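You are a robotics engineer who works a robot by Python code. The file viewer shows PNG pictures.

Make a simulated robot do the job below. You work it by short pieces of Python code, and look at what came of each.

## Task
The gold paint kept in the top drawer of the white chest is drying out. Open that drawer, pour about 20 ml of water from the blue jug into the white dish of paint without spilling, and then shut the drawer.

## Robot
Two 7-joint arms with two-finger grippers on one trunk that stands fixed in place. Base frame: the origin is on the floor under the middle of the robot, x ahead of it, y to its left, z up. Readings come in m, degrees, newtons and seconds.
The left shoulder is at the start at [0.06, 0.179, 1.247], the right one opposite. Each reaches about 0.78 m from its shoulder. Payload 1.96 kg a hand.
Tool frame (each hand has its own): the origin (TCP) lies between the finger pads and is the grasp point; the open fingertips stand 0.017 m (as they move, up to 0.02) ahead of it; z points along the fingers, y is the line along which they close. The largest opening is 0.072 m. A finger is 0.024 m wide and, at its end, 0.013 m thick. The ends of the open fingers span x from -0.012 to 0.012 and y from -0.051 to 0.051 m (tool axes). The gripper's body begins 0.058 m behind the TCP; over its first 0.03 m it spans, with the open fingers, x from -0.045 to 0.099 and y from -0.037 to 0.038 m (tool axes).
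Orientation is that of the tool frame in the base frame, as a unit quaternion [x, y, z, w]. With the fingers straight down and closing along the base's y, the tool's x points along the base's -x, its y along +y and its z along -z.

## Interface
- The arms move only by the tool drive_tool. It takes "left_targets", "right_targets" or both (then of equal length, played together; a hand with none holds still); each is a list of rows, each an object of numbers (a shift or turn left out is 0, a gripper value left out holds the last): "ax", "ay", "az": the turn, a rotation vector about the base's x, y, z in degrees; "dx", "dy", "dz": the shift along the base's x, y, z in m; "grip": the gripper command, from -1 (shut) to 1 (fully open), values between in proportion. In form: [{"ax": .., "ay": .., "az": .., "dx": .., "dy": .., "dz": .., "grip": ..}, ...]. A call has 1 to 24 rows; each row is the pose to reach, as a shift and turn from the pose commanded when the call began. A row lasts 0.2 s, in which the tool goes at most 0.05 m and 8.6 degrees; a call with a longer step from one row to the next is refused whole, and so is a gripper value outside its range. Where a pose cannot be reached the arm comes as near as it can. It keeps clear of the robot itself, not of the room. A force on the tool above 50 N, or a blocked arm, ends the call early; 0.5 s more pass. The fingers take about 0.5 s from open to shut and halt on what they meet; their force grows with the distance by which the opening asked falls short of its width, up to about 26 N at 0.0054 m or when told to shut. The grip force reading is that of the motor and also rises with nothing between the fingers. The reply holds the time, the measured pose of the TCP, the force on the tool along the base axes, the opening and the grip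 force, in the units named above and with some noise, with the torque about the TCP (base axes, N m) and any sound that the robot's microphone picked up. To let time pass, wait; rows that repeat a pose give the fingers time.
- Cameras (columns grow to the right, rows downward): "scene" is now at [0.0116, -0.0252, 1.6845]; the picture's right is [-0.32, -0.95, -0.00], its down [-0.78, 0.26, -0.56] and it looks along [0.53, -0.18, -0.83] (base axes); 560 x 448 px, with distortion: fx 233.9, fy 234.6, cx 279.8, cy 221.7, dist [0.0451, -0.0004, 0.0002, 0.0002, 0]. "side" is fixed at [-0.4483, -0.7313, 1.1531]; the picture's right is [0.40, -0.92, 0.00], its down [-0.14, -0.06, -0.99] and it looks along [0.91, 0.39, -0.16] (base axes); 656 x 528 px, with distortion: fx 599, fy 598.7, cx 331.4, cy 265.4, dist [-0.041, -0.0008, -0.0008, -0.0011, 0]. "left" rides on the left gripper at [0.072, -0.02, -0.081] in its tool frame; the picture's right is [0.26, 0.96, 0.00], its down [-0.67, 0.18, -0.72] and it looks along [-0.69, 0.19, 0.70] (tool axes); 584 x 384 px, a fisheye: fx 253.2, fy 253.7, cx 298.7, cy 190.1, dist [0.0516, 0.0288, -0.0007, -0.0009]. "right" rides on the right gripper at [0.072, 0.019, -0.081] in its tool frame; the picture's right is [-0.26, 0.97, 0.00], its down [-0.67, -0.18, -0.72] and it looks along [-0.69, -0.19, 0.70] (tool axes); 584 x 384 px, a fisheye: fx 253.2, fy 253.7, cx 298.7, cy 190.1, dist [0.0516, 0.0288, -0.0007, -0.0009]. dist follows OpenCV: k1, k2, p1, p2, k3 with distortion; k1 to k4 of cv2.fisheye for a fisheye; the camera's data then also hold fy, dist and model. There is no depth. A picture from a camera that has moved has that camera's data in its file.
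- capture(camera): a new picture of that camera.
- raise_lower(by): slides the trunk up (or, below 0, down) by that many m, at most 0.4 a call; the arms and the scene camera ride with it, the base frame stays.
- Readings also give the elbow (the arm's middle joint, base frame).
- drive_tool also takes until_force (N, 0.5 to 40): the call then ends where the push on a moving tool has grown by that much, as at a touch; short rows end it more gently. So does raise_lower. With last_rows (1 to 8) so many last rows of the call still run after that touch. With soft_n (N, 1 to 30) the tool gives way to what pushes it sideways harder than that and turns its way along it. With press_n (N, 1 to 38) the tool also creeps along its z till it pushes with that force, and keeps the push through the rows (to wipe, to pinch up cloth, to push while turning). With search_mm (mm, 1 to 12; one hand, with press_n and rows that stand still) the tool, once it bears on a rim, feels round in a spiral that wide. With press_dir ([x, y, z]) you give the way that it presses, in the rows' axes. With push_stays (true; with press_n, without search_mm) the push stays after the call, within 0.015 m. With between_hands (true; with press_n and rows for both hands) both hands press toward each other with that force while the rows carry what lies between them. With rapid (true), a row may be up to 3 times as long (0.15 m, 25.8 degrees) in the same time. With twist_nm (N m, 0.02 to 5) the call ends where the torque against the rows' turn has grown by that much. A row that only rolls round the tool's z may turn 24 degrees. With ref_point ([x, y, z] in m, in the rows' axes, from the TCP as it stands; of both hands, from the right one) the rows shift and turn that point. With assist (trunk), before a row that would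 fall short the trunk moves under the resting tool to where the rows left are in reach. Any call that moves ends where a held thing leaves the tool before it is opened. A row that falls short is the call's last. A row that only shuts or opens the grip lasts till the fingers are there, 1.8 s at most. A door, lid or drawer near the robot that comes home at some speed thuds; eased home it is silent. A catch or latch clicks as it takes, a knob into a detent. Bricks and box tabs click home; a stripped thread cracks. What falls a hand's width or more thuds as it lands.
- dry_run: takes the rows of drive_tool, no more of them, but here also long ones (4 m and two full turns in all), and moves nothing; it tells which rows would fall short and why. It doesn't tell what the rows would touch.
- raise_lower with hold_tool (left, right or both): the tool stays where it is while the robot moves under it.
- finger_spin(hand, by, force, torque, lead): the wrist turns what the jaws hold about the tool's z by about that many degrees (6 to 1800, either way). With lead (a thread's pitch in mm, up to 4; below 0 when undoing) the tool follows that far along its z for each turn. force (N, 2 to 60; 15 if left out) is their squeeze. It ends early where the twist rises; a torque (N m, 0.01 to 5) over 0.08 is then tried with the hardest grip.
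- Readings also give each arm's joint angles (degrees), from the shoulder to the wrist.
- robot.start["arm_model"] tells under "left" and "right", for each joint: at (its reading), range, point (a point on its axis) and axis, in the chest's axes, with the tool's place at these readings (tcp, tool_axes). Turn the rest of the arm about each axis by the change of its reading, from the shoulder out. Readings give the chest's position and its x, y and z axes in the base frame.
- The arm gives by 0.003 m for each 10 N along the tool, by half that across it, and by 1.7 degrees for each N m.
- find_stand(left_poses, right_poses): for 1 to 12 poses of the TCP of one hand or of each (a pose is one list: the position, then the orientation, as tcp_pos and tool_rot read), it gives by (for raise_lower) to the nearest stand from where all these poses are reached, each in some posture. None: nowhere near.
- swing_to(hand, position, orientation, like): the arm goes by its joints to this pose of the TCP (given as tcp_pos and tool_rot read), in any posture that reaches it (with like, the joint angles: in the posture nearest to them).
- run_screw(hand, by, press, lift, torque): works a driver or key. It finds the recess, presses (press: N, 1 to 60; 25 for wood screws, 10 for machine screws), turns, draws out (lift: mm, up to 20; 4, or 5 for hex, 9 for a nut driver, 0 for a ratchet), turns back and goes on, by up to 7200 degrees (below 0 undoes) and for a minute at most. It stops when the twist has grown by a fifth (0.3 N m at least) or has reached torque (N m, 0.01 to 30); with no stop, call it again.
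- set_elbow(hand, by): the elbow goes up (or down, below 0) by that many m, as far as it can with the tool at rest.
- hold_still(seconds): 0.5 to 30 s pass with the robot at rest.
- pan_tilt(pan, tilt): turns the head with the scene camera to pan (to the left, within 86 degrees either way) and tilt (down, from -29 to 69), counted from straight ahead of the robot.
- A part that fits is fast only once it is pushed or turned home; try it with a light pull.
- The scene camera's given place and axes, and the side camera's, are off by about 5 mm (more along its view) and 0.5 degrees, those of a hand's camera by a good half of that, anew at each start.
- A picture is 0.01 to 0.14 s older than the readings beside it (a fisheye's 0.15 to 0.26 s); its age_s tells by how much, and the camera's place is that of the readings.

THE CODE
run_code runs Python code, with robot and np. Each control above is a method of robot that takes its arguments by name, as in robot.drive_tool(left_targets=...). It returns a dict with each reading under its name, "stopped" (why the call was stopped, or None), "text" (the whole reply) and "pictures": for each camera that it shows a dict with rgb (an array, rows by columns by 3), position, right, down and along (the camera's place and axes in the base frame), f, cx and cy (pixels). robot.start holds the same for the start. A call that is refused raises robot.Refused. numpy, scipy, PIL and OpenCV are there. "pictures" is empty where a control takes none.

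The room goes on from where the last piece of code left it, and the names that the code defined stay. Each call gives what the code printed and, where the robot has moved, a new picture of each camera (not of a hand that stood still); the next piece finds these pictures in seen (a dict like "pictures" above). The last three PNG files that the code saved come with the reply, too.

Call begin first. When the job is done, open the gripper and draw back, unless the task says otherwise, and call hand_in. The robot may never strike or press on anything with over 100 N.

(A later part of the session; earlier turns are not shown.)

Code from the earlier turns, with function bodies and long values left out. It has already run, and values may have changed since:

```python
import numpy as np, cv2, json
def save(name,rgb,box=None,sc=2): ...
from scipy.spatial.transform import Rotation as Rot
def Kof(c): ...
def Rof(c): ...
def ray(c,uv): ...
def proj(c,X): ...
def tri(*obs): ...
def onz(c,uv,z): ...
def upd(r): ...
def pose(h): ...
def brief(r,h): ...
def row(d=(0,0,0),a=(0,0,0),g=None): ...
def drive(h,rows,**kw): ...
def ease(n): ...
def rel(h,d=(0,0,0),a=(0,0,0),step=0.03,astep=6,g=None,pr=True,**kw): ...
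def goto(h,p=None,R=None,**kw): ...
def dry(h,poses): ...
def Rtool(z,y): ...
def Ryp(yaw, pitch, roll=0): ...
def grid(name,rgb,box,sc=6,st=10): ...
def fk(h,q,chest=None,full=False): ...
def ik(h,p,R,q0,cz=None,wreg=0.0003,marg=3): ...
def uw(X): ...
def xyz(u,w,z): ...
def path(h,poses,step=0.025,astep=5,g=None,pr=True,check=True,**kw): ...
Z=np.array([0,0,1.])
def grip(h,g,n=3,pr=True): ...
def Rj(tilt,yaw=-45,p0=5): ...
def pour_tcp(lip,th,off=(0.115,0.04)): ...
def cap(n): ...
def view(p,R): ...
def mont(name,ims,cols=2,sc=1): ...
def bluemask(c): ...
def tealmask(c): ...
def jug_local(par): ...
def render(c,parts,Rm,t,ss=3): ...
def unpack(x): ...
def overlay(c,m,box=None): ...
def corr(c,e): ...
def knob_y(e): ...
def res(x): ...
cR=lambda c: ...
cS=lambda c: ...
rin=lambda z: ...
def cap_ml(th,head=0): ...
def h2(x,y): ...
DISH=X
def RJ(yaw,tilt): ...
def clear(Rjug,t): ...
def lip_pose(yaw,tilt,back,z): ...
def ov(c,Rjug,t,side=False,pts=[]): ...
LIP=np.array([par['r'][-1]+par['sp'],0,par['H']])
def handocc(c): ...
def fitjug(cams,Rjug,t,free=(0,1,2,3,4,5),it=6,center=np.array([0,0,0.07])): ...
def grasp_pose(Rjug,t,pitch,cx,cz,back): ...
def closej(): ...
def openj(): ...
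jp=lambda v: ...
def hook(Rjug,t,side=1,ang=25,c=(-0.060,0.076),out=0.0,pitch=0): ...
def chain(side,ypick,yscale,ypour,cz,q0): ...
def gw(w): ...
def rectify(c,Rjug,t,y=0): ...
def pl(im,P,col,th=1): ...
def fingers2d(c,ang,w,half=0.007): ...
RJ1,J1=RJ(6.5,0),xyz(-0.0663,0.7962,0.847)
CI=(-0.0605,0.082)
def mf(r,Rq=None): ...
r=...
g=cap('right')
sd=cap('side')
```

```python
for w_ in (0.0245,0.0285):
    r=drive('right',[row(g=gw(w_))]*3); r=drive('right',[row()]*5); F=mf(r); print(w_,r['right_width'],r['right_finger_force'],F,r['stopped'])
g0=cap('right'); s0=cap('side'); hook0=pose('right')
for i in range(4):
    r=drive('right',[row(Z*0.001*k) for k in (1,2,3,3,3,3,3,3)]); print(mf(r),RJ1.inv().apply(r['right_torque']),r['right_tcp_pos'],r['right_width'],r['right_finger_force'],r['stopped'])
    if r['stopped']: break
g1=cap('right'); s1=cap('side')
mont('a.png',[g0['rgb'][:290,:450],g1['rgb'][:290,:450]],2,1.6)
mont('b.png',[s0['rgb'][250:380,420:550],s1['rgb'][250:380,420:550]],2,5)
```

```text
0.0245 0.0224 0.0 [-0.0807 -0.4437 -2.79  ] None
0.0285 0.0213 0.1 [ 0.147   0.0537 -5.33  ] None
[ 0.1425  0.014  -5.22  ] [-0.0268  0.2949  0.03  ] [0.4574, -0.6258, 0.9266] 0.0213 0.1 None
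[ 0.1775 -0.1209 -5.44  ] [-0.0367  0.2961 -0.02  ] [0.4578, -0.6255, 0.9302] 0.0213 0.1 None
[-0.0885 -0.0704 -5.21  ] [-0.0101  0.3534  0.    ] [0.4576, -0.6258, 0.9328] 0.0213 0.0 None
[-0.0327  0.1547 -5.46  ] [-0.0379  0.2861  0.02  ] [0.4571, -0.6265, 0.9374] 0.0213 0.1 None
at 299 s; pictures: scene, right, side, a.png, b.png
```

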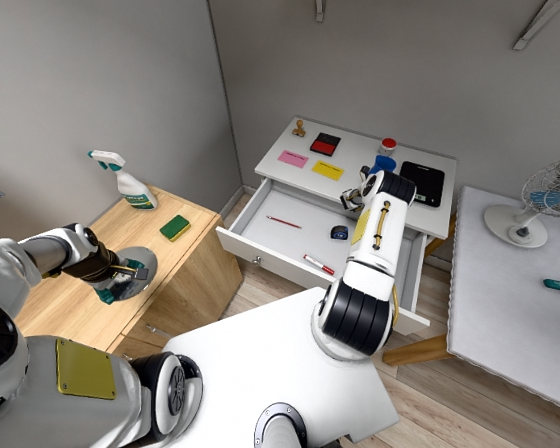

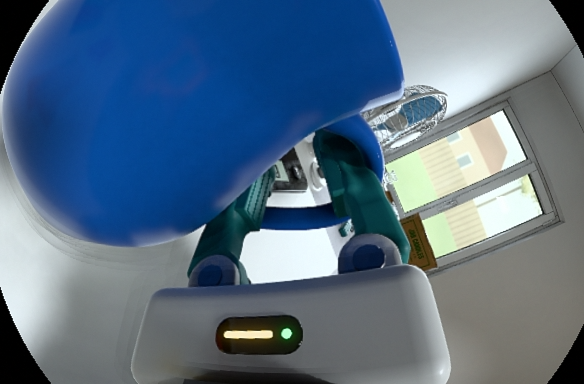

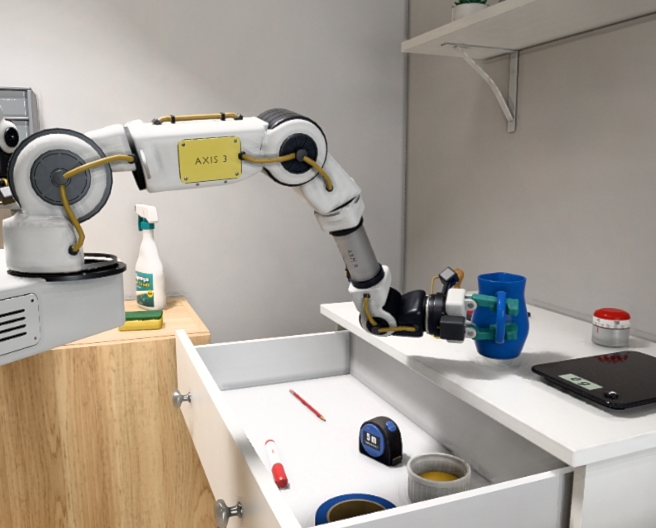

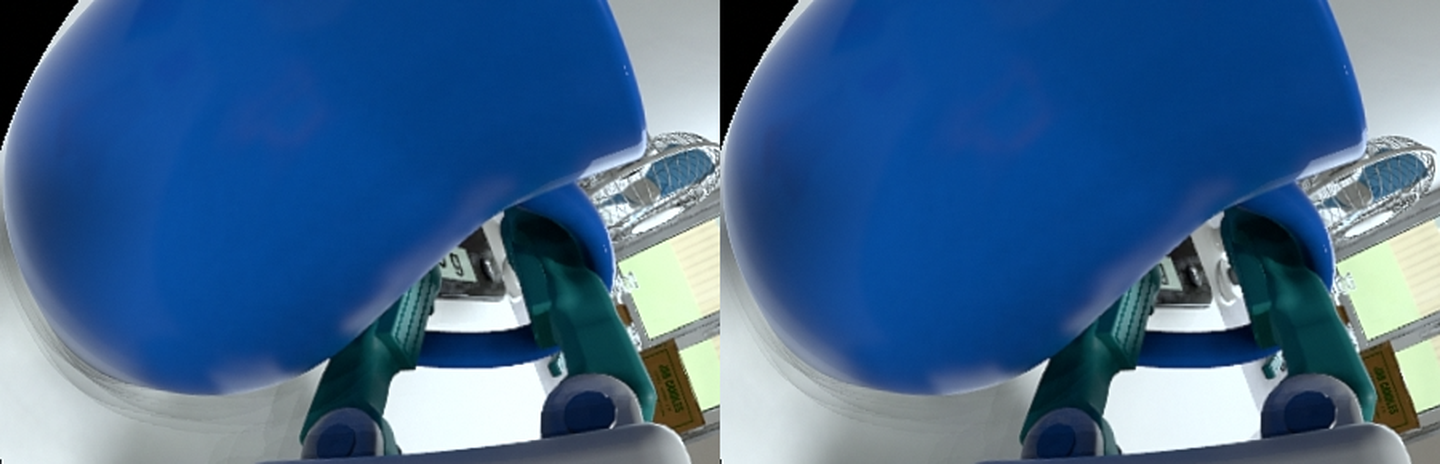

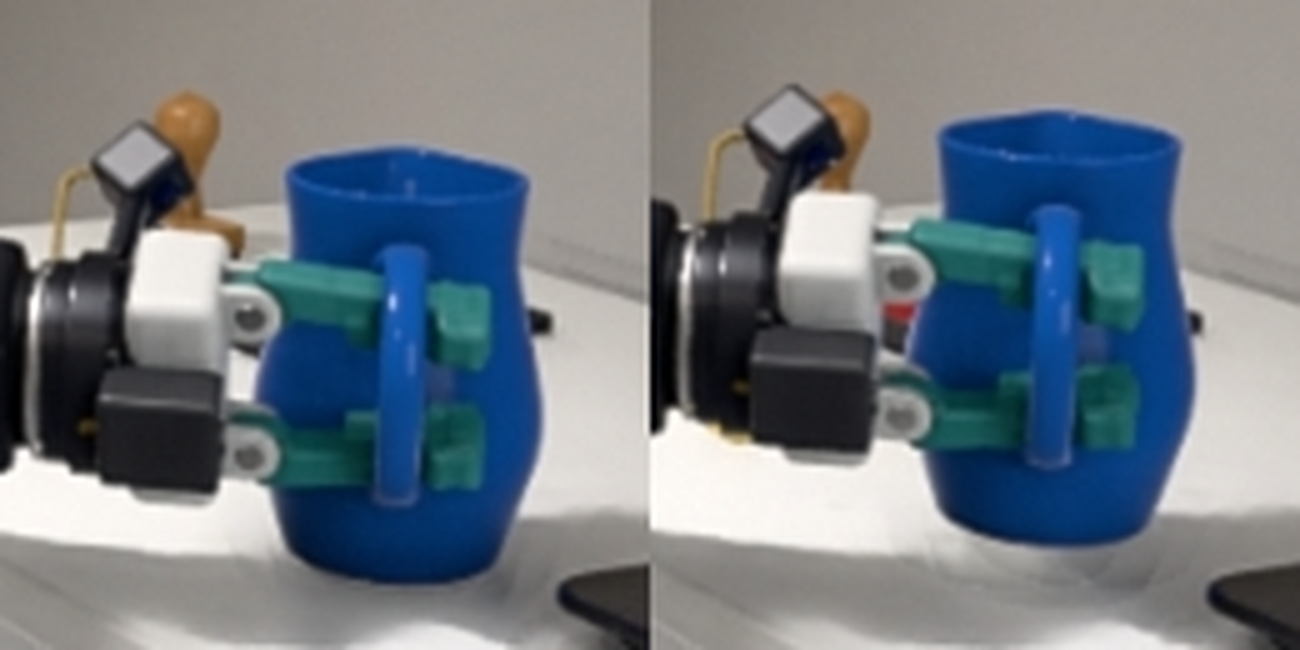

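```python
def stillpose(n=4):
    ps=[];qs=[]
    for i in range(n):
        r=upd(robot.hold_still(seconds=0.5)); ps.append(r['right_tcp_pos']); qs.append(r['right_tool_rot'])
    return np.mean(ps,axis=0),Rot.from_quat(qs).mean()
pt,Rt=stillpose(); g1=cap('right'); s1=cap('side')
Rn,tn,e=fitjug([(g1,'right'),(s1,'side')],RJ1,J1+Z*0.013,it=10); print(Rn.as_euler('ZYX',degrees=True),uw(tn),e,'tcp in jug',Rn.inv().apply(pt-tn))
Rs,ts,e=fitjug([(s1,'side')],Rn,tn,free=(0,1,2,3,4),it=6); print('side only',Rs.as_euler('ZYX',degrees=True),uw(ts),e)
Rtj=Rt.inv()*Rn; ttj=Rt.inv().apply(tn-pt)
def jug_now():
    p,R=pose('right'); return R*Rtj,p+R.apply(ttj)
def tool_for(Rjug,t):
    R=Rjug*Rtj.inv(); return t-R.apply(ttj),R
mont('a.png',[ov(g1,Rn,tn)[:300,:450],cv2.resize(ov(s1,Rn,tn,side=True)[250:380,400:595],(450,300),interpolation=cv2.INTER_CUBIC)],2,1.6)
Gref=g1
def jpath(L,**kw):
    kw.setdefault('step',0.006); kw.setdefault('astep',1.5)
    return path('right',[tool_for(*x) for x in L],**kw)
def cen(yaw,tilt,c,pt=np.array([0,0,0.07])):
    Rq=RJ(yaw,tilt); return Rq,np.array(c)-Rq.apply(pt)
c0=tn+Rn.apply([0,0,0.07])
r=jpath([cen(6.5,0,c0+Z*0.008),cen(6.5,30,c0+Z*0.015)])
r=upd(robot.hold_still(seconds=10)); print(r['right_mean force'],r['right_width'])
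g2=cap('right'); s2=cap('side'); Rq,tq=jug_now()
mont('b.png',[ov(g2,Rq,tq)[:300,:450],cv2.resize(ov(s2,Rq,tq,side=True)[230:360,400:595],(450,300),interpolation=cv2.INTER_CUBIC)],2,1.6)
def drift(g):
    a,b=bluemask(Gref)[:260,30:420].astype(int),bluemask(g)[:260,30:420].astype(int); return int((a!=b).sum())
print('changed px',drift(g2))
```

```text
[ 7.7309 -0.5806 -0.888 ] [-0.069   0.7984  0.8605] 1781.8887448426826 tcp in jug [-0.0591 -0.0063  0.0774]
side only [ 7.6993  1.4931 -0.8548] [-0.0623  0.8024  0.8591] 15.521934723893839
t 312.7 stop None p [ 0.4686 -0.6242  0.9794] q [ 0.7    0.102 -0.042  0.705] F [ 0.  -0.6 -5.6] T [-0.02  0.23  0.01] w 0.022 gf 0.0 
  j [ 40.5  67.7  10.2  78.6  50.1 -74.4  46.4] el [ 0.2636 -0.3464  1.2165]
  uw [-0.11    0.7727  0.9794]
[-0.07, 0.05, -5.38] 0.022
changed px 3567
at 325 s; pictures: scene, right, side, a.png, b.png
```

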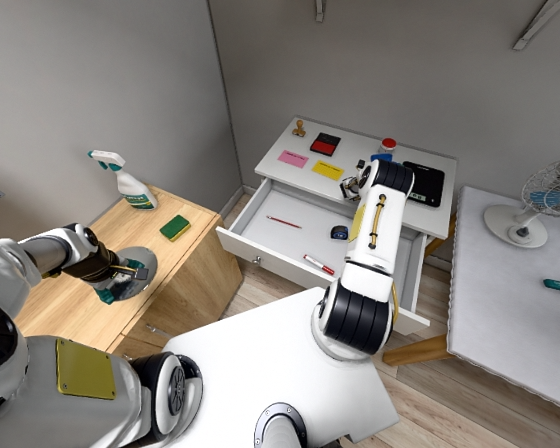

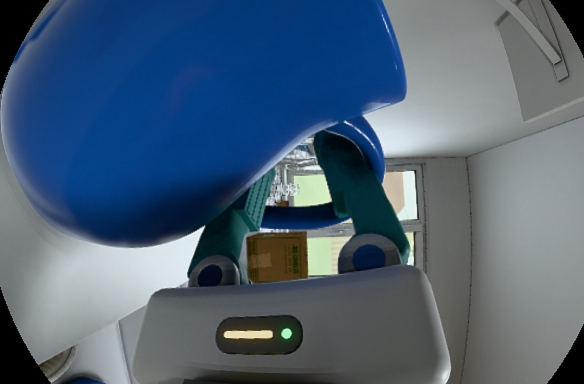

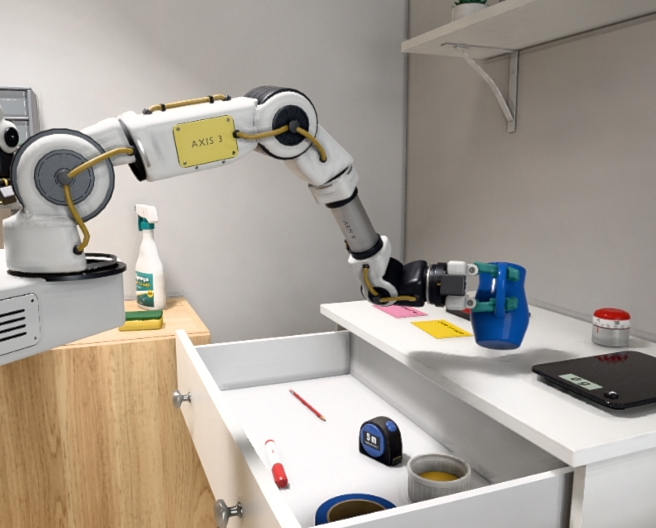

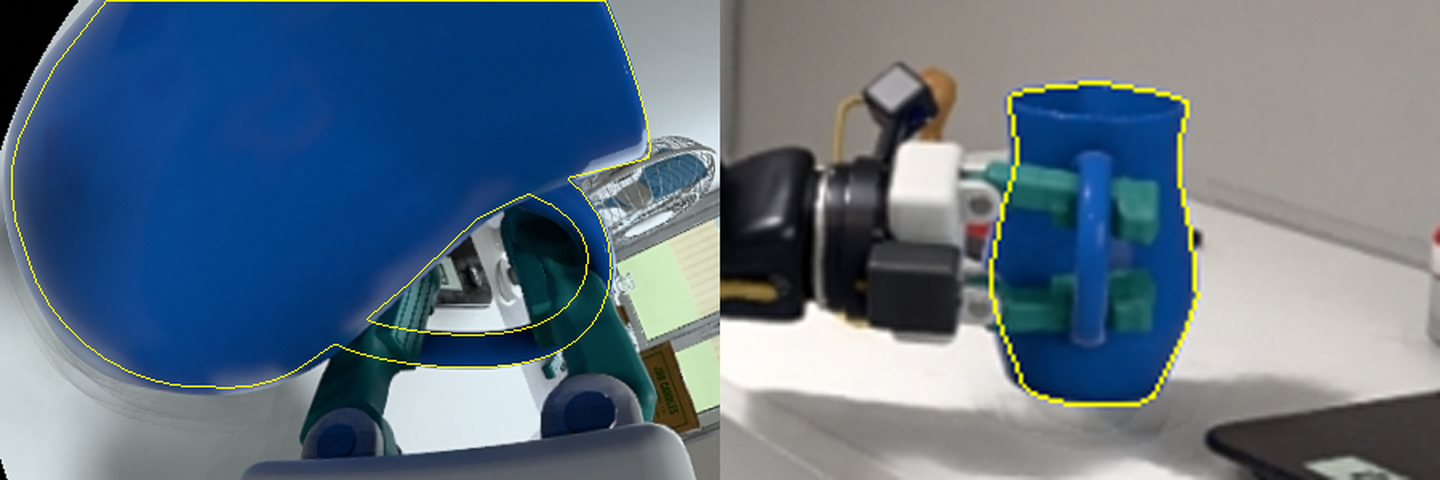

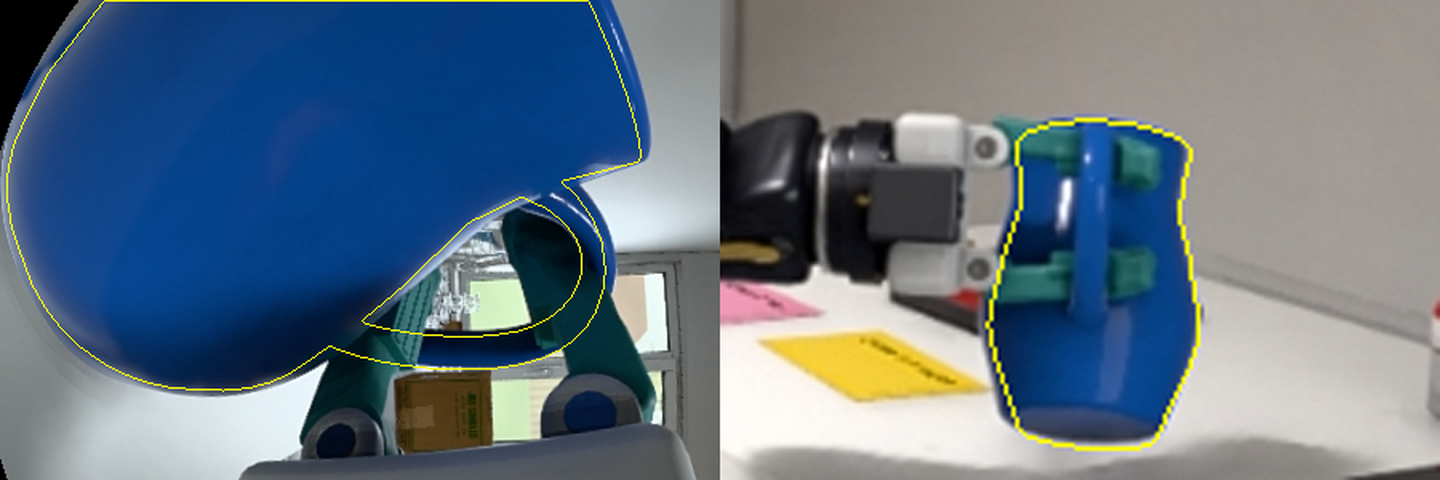

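```python
r=jpath([cen(6.5,0,c0+Z*0.03)])
r=upd(robot.raise_lower(by=-0.045,hold_tool='right')); brief(r,'right'); print(r['chest position'])
SC=xyz(-0.212,0.888,0.866); YS=12
r=jpath([(RJ(YS,0),xyz(-0.14,0.85,0.893)),(RJ(YS,0),SC+Z*0.025)],step=0.008)
print(uw(jug_now()[1]),jug_now()[0].as_euler('ZYX',degrees=True))
```

```text
t 331.5 stop None p [ 0.458  -0.6243  0.9704] q [ 0.707 -0.076  0.14   0.689] F [ 0.6 -0.4 -5.9] T [-0.03  0.29 -0.02] w 0.022 gf 0.1 
  j [ 44.9  68.7  14.5  80.7  45.3 -76.6  76.2] el [ 0.2532 -0.3578  1.2172]
  uw [-0.1176  0.7653  0.9704]
t 333.3 stop None p [ 0.4565 -0.6248  0.9684] q [ 0.707 -0.076  0.139  0.689] F [ 0.4 -0.7 -4.5] T [-0.05  0.27 -0.03] w 0.022 gf 0.1 
  j [ 46.2  60.9  15.9  85.6  46.8 -75.3  73.3] el [ 0.2395 -0.3525  1.2015]
[0.0023, -0.0021, 1.1015]
t 339.0 stop None p [ 0.4215 -0.7955  0.9677] q [ 0.71  -0.045  0.175  0.681] F [-0.5  0.8 -5.8] T [-0.13  0.32  0.  ] w 0.0212 gf 0.1 
  j [ 57.3  76.    8.9  51.8  34.  -46.3  73.9] el [ 0.2104 -0.4014  1.1338]
  uw [-0.2645  0.8605  0.9677]
[-0.2114  0.8873  0.8903] [12.0656  0.0051  0.0352]
at 339 s; pictures: scene, right, left, side
```

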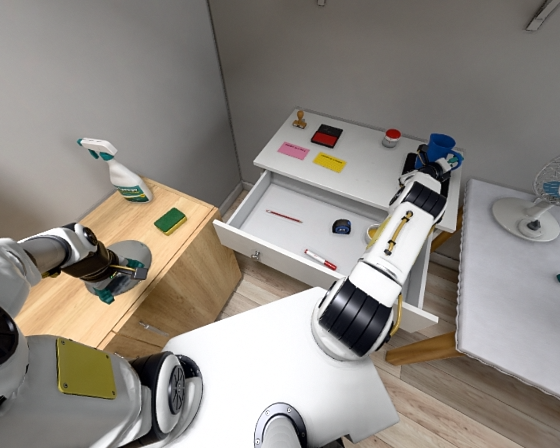

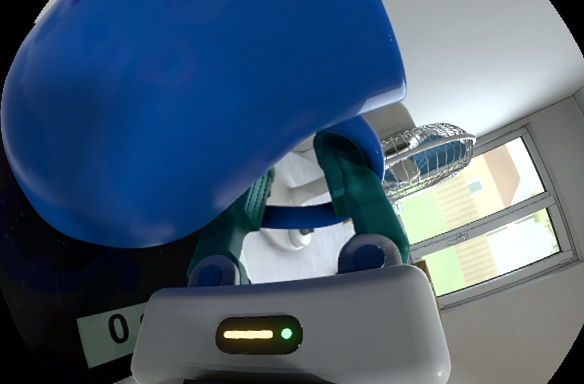

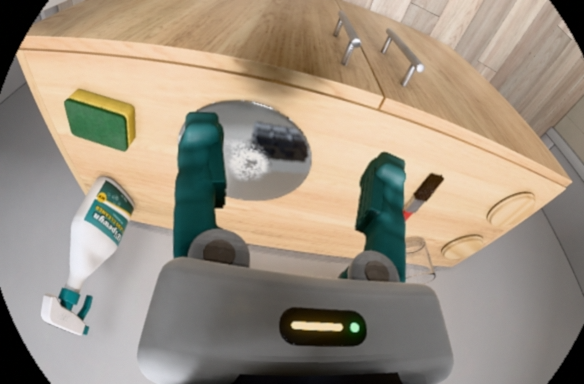

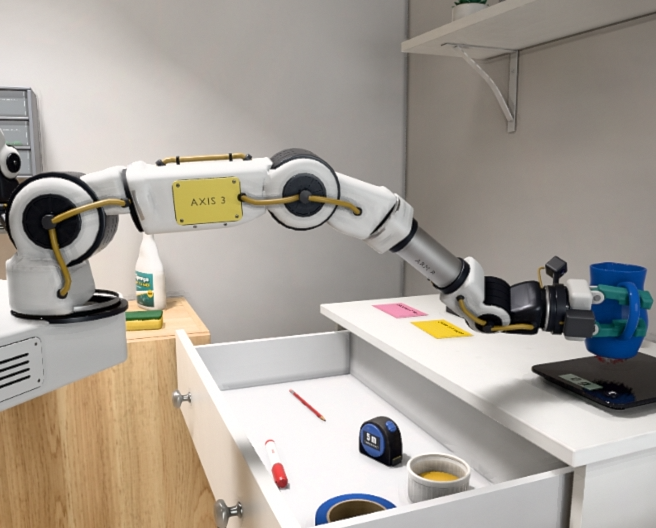

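```python
SC=xyz(-0.234,0.884,0.866)
r=jpath([(RJ(YS,0),SC+Z*0.006)],step=0.004)
def setdown(n=10,st=0.001):
    for i in range(n):
        r=drive('right',[row(-Z*st*.5)]+[row(-Z*st)]*5); F=np.array(r['right_mean force']); print('  ',i,F,uw(jug_now()[1]))
        if F[2]>-3.0 or r['stopped']: break
    return r
r=setdown()
def release():
    r=drive('right',[row(g=gw(w)) for w in (0.022,0.018,0.014,0.010,0.010,0.010)])
    r=upd(robot.hold_still(seconds=2)); print('free?',r['right_mean force'],r['right_width'])
release()
g=cap('right'); sd=cap('side')
save('a.png',g['rgb'],(30,250,230,384),5); save('b.png',sd['rgb'],(520,250,656,420),6)
```

```text
t 343.7 stop None p [ 0.4032 -0.8117  0.951 ] q [ 0.71  -0.045  0.175  0.681] F [ 1.2  0.5 -5.7] T [-0.12  0.28  0.01] w 0.0212 gf 0.2 
  j [ 59.   79.7   7.9  48.1  31.3 -44.7  76.6] el [ 0.2045 -0.409   1.1148]
  uw [-0.2889  0.8591  0.951 ]
   0 [-0.09  0.05 -5.43] [-0.2347  0.8838  0.8726]
   1 [ 0.06  0.17 -5.42] [-0.2351  0.8837  0.8706]
   2 [-0.09  0.12 -5.43] [-0.2341  0.8848  0.8698]
   3 [-0.34  0.02 -5.24] [-0.2338  0.8858  0.8679]
   4 [-0.07 -0.34 -5.53] [-0.2354  0.8851  0.8673]
   5 [-0.08  0.15 -5.28] [-0.2345  0.8846  0.8675]
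   6 [ 0.07 -0.21 -4.98] [-0.2346  0.8848  0.8665]
   7 [ 0.21 -0.01 -5.4 ] [-0.2341  0.8849  0.8653]
   8 [ 0.18  0.22 -5.27] [-0.2339  0.8842  0.8647]
   9 [ 0.37 -0.02 -3.66] [-0.2339  0.884   0.8645]
free? [-0.16, 0.0, -0.03] 0.0088
at 365 s; pictures: scene, right, side, a.png, b.png
```

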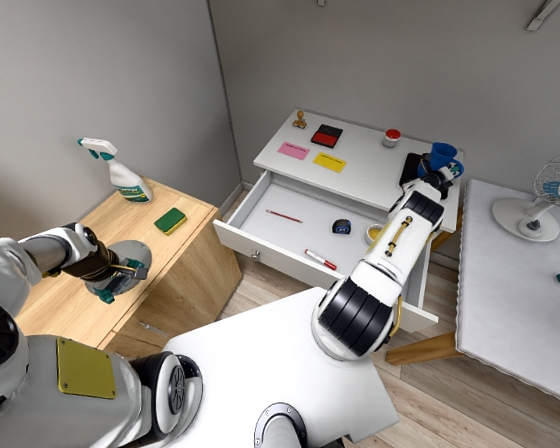

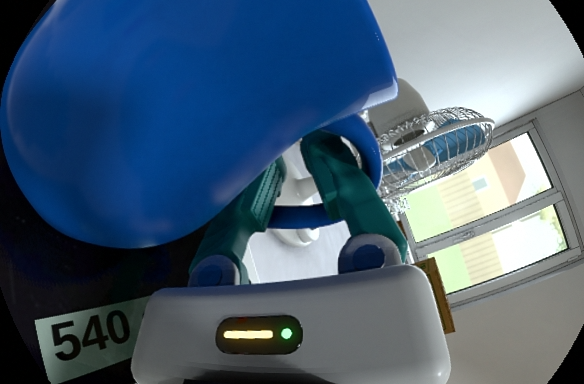

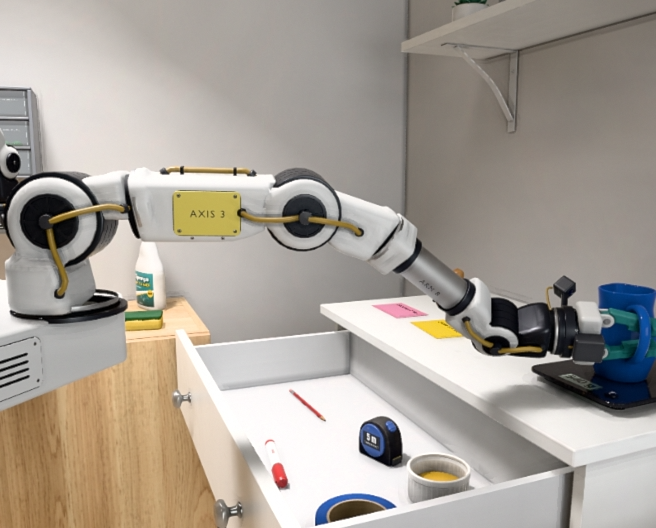

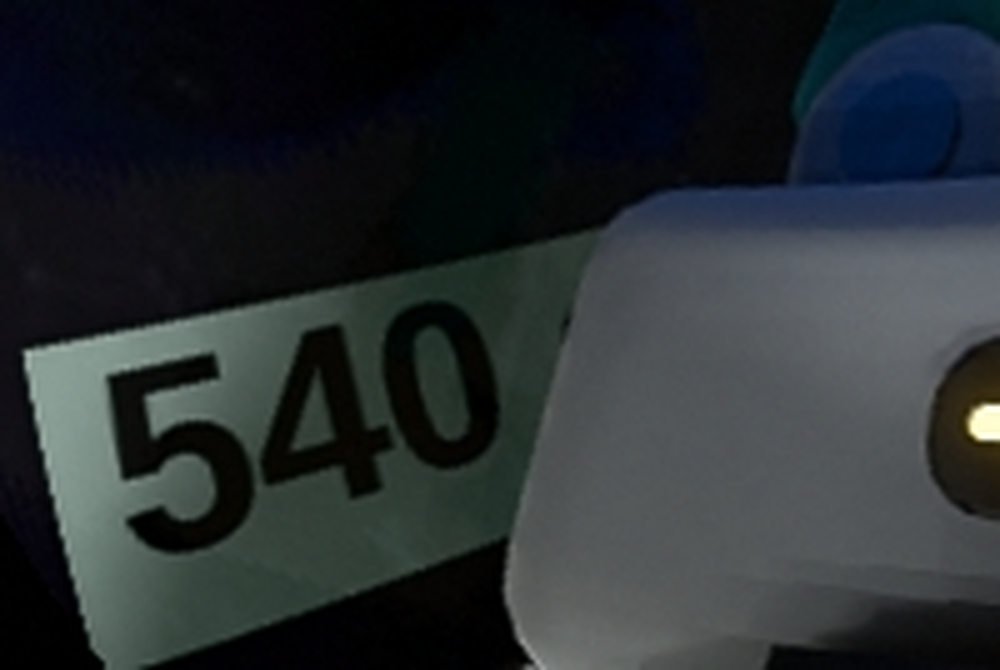

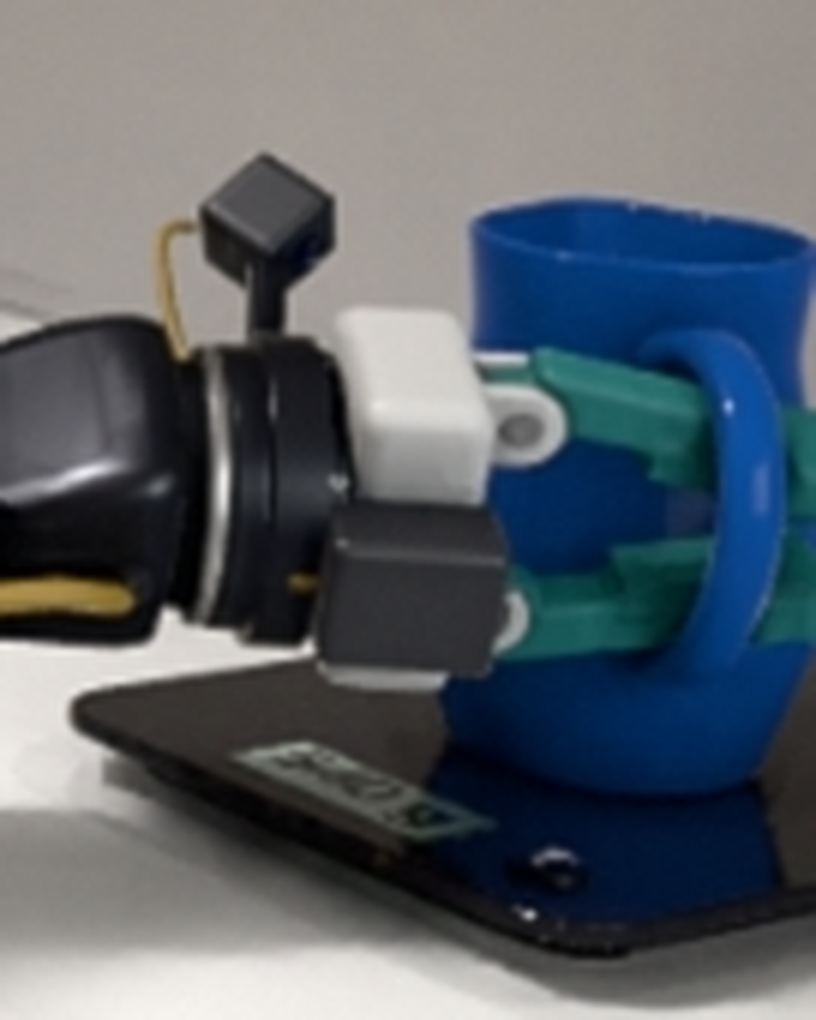

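```python
robot.hold_still(seconds=3); gW=cap('right')
def regrip():
    for w_ in (0.014,0.0175,0.021,0.0245,0.0285):
        r=drive('right',[row(g=gw(w_))]*3); r=drive('right',[row()]*4); print('  ',w_,r['right_width'],r['right_mean force'],r['stopped'])
regrip()
r=drive('right',[row(Z*0.001*k) for k in (1,2,3,4,6,8,10,12,12,12,12)]); print(r['right_mean force'],r['right_width'],r['stopped'])
g1=cap('right')
def edges(g):
    a=g['rgb'].astype(float); return np.clip((a[...,2]-a[...,0])/(a[...,2]+10)*255,0,255).astype(np.uint8)
mont('a.png',[gW['rgb'][:384,:450],np.dstack([edges(g2),edges(g1),edges(g1)])[:384,:450]],2,1.5)
YP=-40
def pourpose(tilt,z=0.799,back=0.014): return lip_pose(YP,tilt,back,z)
route=[(RJ(YS,0),SC+Z*0.03),(RJ(0,0),xyz(-0.18,0.74,0.895)),(RJ(-25,0),xyz(-0.15,0.62,0.895)),pourpose(5,0.98,0.025),pourpose(15,0.90,0.02),pourpose(28,0.845),pourpose(38,0.82),pourpose(43,0.808),pourpose(46,0.80),pourpose(52,0.797)]
for x in route[2:]: print(uw(x[1]),{k:round(float(v),3) for k,v in clear(*x).items()})
dry('right',[tool_for(*x) for x in route])
```

```text
   0.014 0.0144 [-0.03, -0.02, 0.16] None
   0.0175 0.017 [0.03, -0.09, 0.08] None
   0.021 0.0199 [-0.33, -0.15, -3.73] None
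   0.0245 0.0203 [0.94, -0.36, -1.81] None
   0.0285 0.0203 [-0.04, 0.76, -1.76] None
[-0.05, -0.05, -5.11] 0.0208 None
[-0.15   0.62   0.895] {'dish': 0.161, 'tape': 0.177, 'meas': 0.15, 'floor': 0.2, 'top': 0.054}
[-0.1562  0.5547  0.8573] {'dish': 0.121, 'tape': 0.134, 'meas': 0.129, 'floor': 0.16, 'top': 0.085}
[-0.1576  0.5394  0.7893] {'dish': 0.054, 'tape': 0.061, 'meas': 0.096, 'floor': 0.087, 'top': 0.077}
[-0.1591  0.5226  0.7549] {'dish': 0.035, 'tape': 0.018, 'meas': 0.083, 'floor': 0.046, 'top': 0.052}
[-0.1603  0.5085  0.7489] {'dish': 0.032, 'tape': 0.008, 'meas': 0.085, 'floor': 0.036, 'top': 0.052}
[-0.1608  0.5028  0.7472] {'dish': 0.031, 'tape': 0.005, 'meas': 0.085, 'floor': 0.033, 'top': 0.054}
[-0.1611  0.4998  0.7457] {'dish': 0.03, 'tape': 0.002, 'meas': 0.084, 'floor': 0.03, 'top': 0.057}
[-0.1615  0.4948  0.756 ] {'dish': 0.035, 'tape': 0.01, 'meas': 0.086, 'floor': 0.038, 'top': 0.058}
every row is in reach
at 393 s; pictures: scene, right, side, a.png
```

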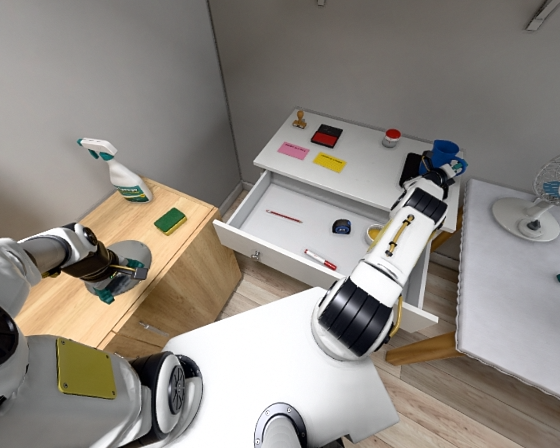

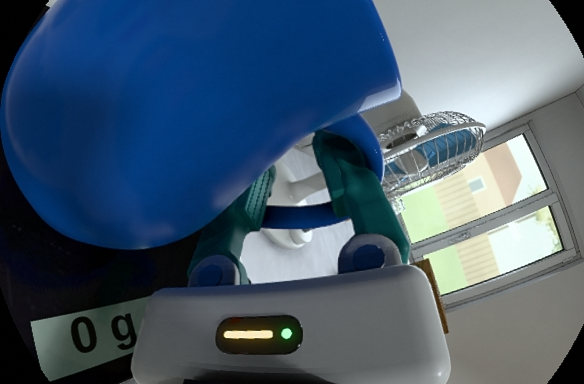

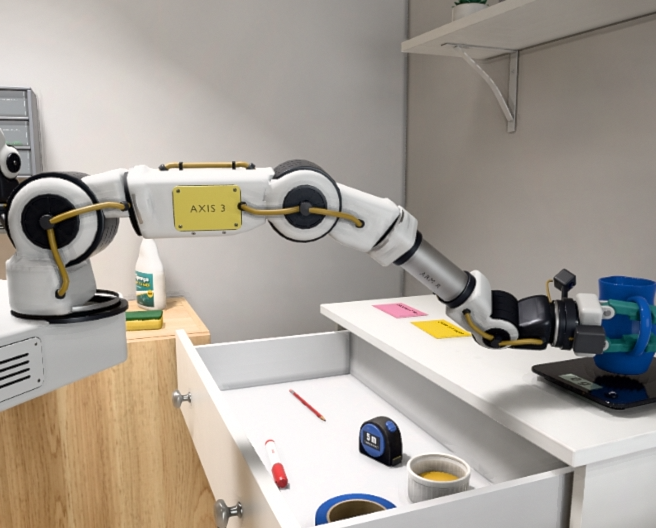

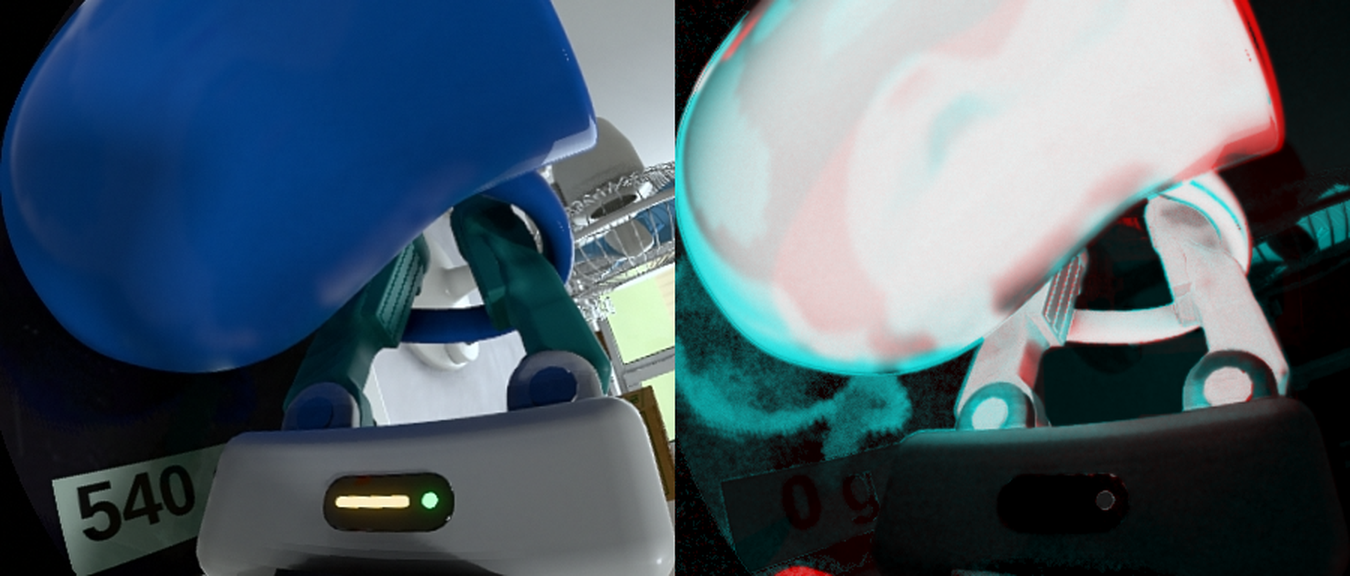

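```python
YP=-43
r=jpath([(RJ(YS,0),SC+Z*0.03),(RJ(0,0),xyz(-0.18,0.74,0.895)),(RJ(-25,0),xyz(-0.15,0.62,0.895)),pourpose(5,0.98,0.025)],step=0.009,astep=2)
if r and not r['stopped']:
    r=jpath([pourpose(15,0.91,0.02),pourpose(30,0.855)],step=0.006,astep=1.5)
pt,Rt=stillpose(); g1=cap('right'); s1=cap('side'); c1=cap('scene')
Rq,tq=Rt*Rtj,pt+Rt.apply(ttj); print(Rq.as_euler('ZYX',degrees=True),uw(tq+Rq.apply(LIP)))
Rn,tn,e=fitjug([(g1,'right'),(s1,'side')],Rq,tq,it=8); print(Rn.as_euler('ZYX',degrees=True),uw(tn+Rn.apply(LIP)),e)
Rs,ts,e=fitjug([(s1,'side')],Rq,tq,free=(1,2,4),it=8); print('side only',Rs.as_euler('ZYX',degrees=True),uw(ts+Rs.apply(LIP)),e)
save('a.png',ov(s1,Rq,tq,side=True),(280,290,520,528),4)
```

```text
t 407.1 stop None p [ 0.242  -0.4685  0.9399] q [ 0.622 -0.342 -0.191  0.678] F [-0.5  0.1 -5.5] T [ 0.21  0.25 -0.02] w 0.0208 gf 0.1 
  j [  39.4   53.9   13.5  112.7  100.5 -103.1   91.4] el [ 0.2498 -0.3218  1.2324]
  uw [-0.1602  0.5024  0.9399]
t 412.0 stop None p [ 0.2447 -0.4704  0.8651] q [ 0.678 -0.2   -0.333  0.624] F [-0.6 -0.2 -5. ] T [ 0.08  0.18 -0.03] w 0.0215 gf 0.1 
  j [  38.1   69.6   11.8  101.3   98.7 -102.5   70.9] el [ 0.273  -0.3365  1.1614]
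  uw [-0.1596  0.5057  0.8651]
[-42.978   29.594    0.0131] [-0.149   0.6226  0.8561]
[-40.917   30.3751   0.6981] [-0.1453  0.6236  0.8548] 2794.394176125299
side only [-42.9779  30.2069   0.0132] [-0.1505  0.6245  0.8552] 33.994908716631926
at 418 s; pictures: scene, right, side, a.png
```

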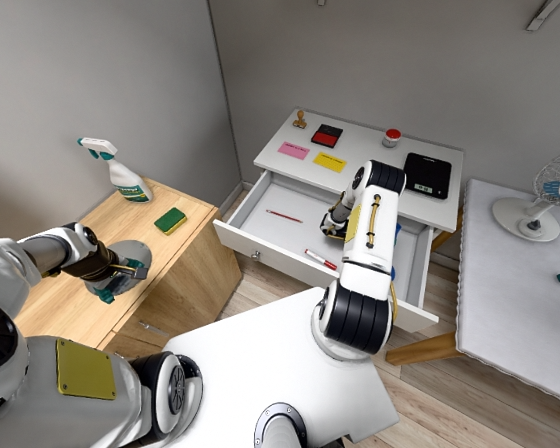

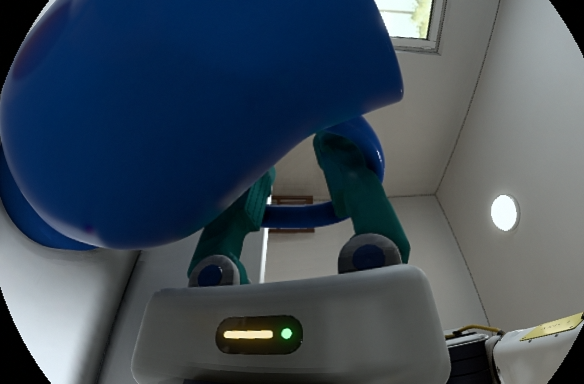

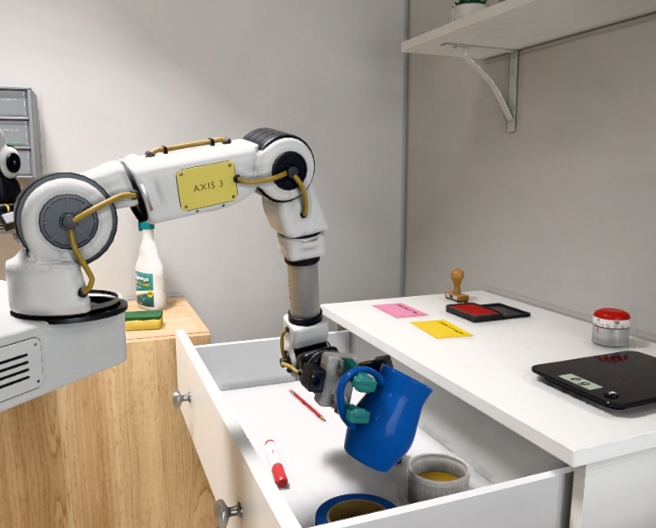

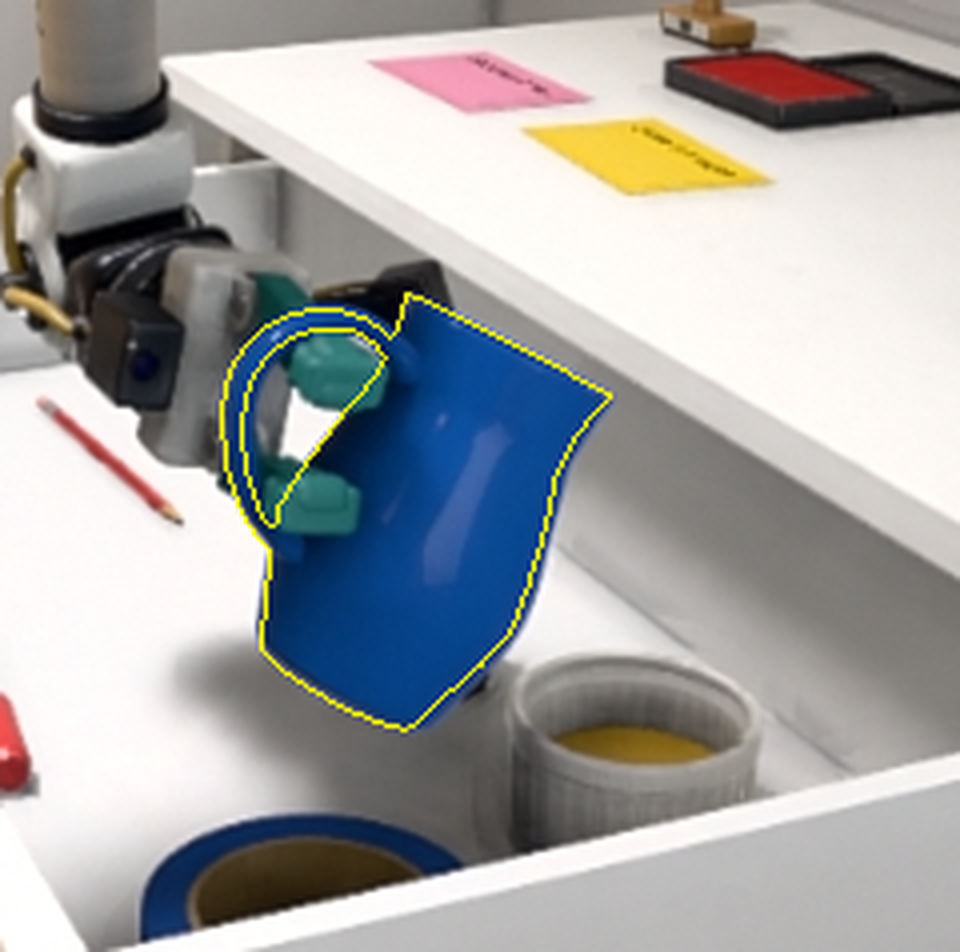

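```python
r=jpath([pourpose(36,0.835),pourpose(41,0.817)],step=0.003,astep=0.7,until_force=3)
def avgside(n=6):
    A=[]
    for i in range(n):
        robot.hold_still(seconds=0.5); c=cap('side'); A.append(c['rgb'].astype(float))
    return np.mean(A,axis=0)
def weigh(n=1,s=30):
    F=[]
    for i in range(n):
        r=upd(robot.hold_still(seconds=s)); F.append(r['right_mean force'])
    print('F',F,'w',r['right_width']); return -np.mean(np.array(F)[:,2])/9.81*1000
W0=weigh(3); print(W0)
B0=avgside(8)
pt,Rt=stillpose(); s1=cap('side'); Rq,tq=Rt*Rtj,pt+Rt.apply(ttj); print(Rq.as_euler('ZYX',degrees=True),uw(tq+Rq.apply(LIP)),{k:round(float(v),3) for k,v in clear(Rq,tq).items()})
grid('a.png',B0,(330,380,490,528),6)
print(proj(cS(s1),[tq+Rq.apply(LIP),DISH]))
```

```text
t 424.3 stop None p [ 0.2486 -0.4743  0.8496] q [ 0.693 -0.133 -0.394  0.59 ] F [ 0.  -0.2 -6. ] T [ 0.09  0.15 -0.01] w 0.0215 gf 0.1 
  j [  38.    73.3   11.4   97.4   98.2 -102.6   59.4] el [ 0.2747 -0.3389  1.1467]
  uw [-0.1596  0.5112  0.8496]
F [[-0.01, -0.02, -5.28], [0.01, 0.01, -5.29], [-0.03, 0.04, -5.3]] w 0.0215
539.2456676860346
[-43.1722  40.9253   0.0639] [-0.1497  0.6241  0.8176] {'dish': 0.034, 'tape': 0.011, 'meas': 0.081, 'floor': 0.039, 'top': 0.052}
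[[431.5182 413.8285]
 [437.6447 467.4812]]
at 532 s; pictures: scene, right, side, a.png
```

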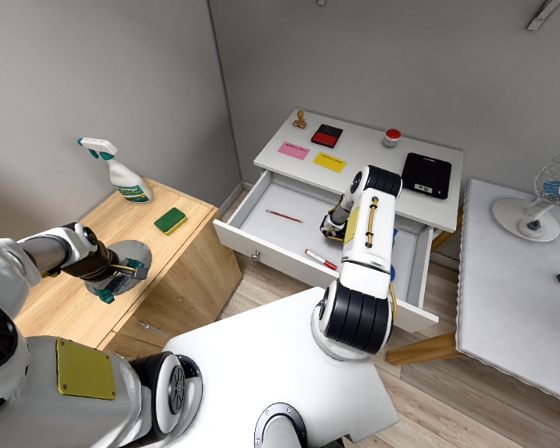

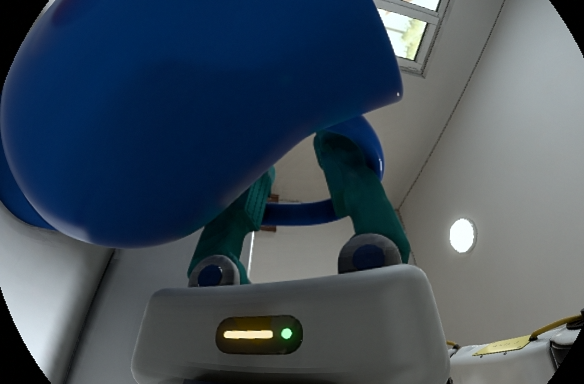

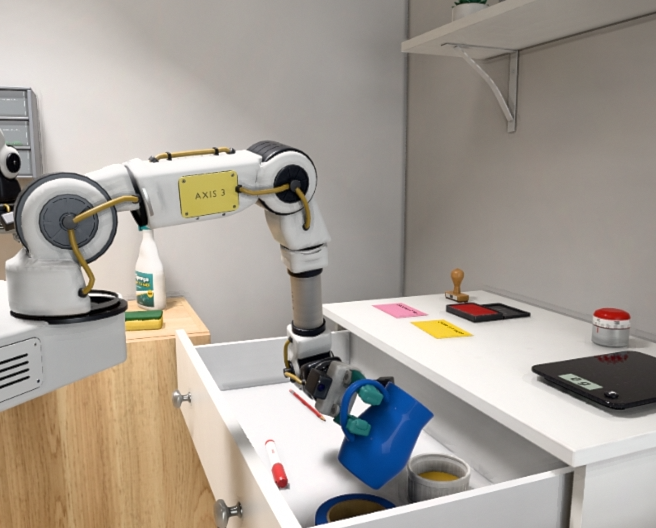

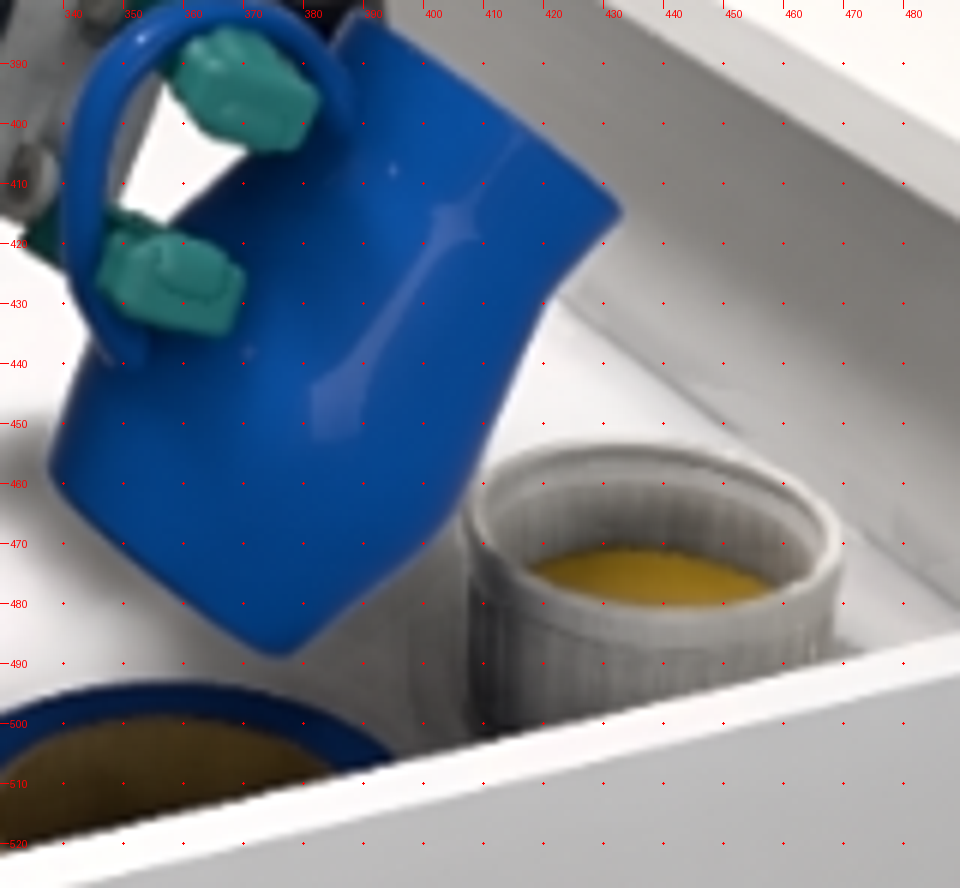

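```python
axis=RJ(YP,0).apply([0,1,0]); tilt=41.0
def lipref():
    p,R=pose('right'); return [float(v) for v in R.apply(ttj+Rtj.apply(LIP))]
def tilt_by(d,dz=0,n=2,hold=0):
    global tilt
    r=drive('right',[row(Z*dz*k,axis*d*k) for k in list(np.arange(1,n+1)/n)+[1]*hold],ref_point=lipref()); tilt+=d
    if r['stopped']: print('STOP',r['stopped'])
    return r
def dmap(a,b):
    a=a.astype(float);b=b.astype(float); k=np.median(b[440:485,445:500])/np.median(a[440:485,445:500])
    return cv2.GaussianBlur(np.abs(a*k-b).max(axis=2),(0,0),0.7)
def stream_score(a,b):
    D=dmap(a,b)[436:469,425:452]; return float(D.mean(axis=0).max()),float(D.max())
frames=[]; prev=B0
while tilt<49.9:
    r=tilt_by(0.5,dz=-0.0008 if tilt<46 else 0,hold=3); c=cap('side')['rgb']; sc=stream_score(c,prev); frames.append((tilt,c)); print(tilt,r['time'],np.round(sc,1),r.get('right_mean force'))
    prev=c
    if sc[0]>7 or sc[1]>22 or r['stopped']: break
t_on=tilt
tilt_by(-2.5,dz=0.004,n=3)
mont('a.png',[f[1][395:505,385:485] for f in frames[-4:]],2,6)
```

```text
41.5 535.5 [1.2 3.1] [-0.18, -0.11, -5.35]
42.0 537.6 [1.4 2.2] [-0.07, -0.15, -5.38]
42.5 539.8 [1.9 3.1] [0.06, -0.08, -5.36]
43.0 541.9 [1.9 4.3] [0.26, -0.02, -5.52]
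43.5 544.1 [1.5 2.8] [-0.06, 0.38, -5.31]
44.0 546.2 [1.4 2.9] [-0.06, 0.04, -5.62]
44.5 548.3 [1.6 3.8] [0.21, 0.19, -5.57]
45.0 550.4 [2.  3.3] [0.03, 0.02, -5.04]
45.5 552.5 [1.5 2.5] [0.01, -0.04, -5.14]
46.0 554.8 [2.  5.2] [0.07, -0.1, -5.25]
46.5 556.9 [1.5 3.9] [-0.15, -0.06, -5.12]
47.0 558.9 [1.6 2.5] [0.44, 0.12, -5.36]
47.5 561.1 [1.6 3.8] [-0.28, -0.04, -5.3]
48.0 563.1 [1.5 2.6] [-0.17, 0.12, -5.49]
48.5 565.1 [2.  5.5] [-0.07, 0.54, -4.71]
49.0 567.2 [1.6 2.7] [0.0, -0.21, -5.7]
49.5 569.3 [1.4 2.4] [-0.17, -0.15, -5.07]
50.0 571.4 [1.5 3.9] [0.2, -0.17, -4.96]
at 574 s; pictures: scene, right, side, a.png
```

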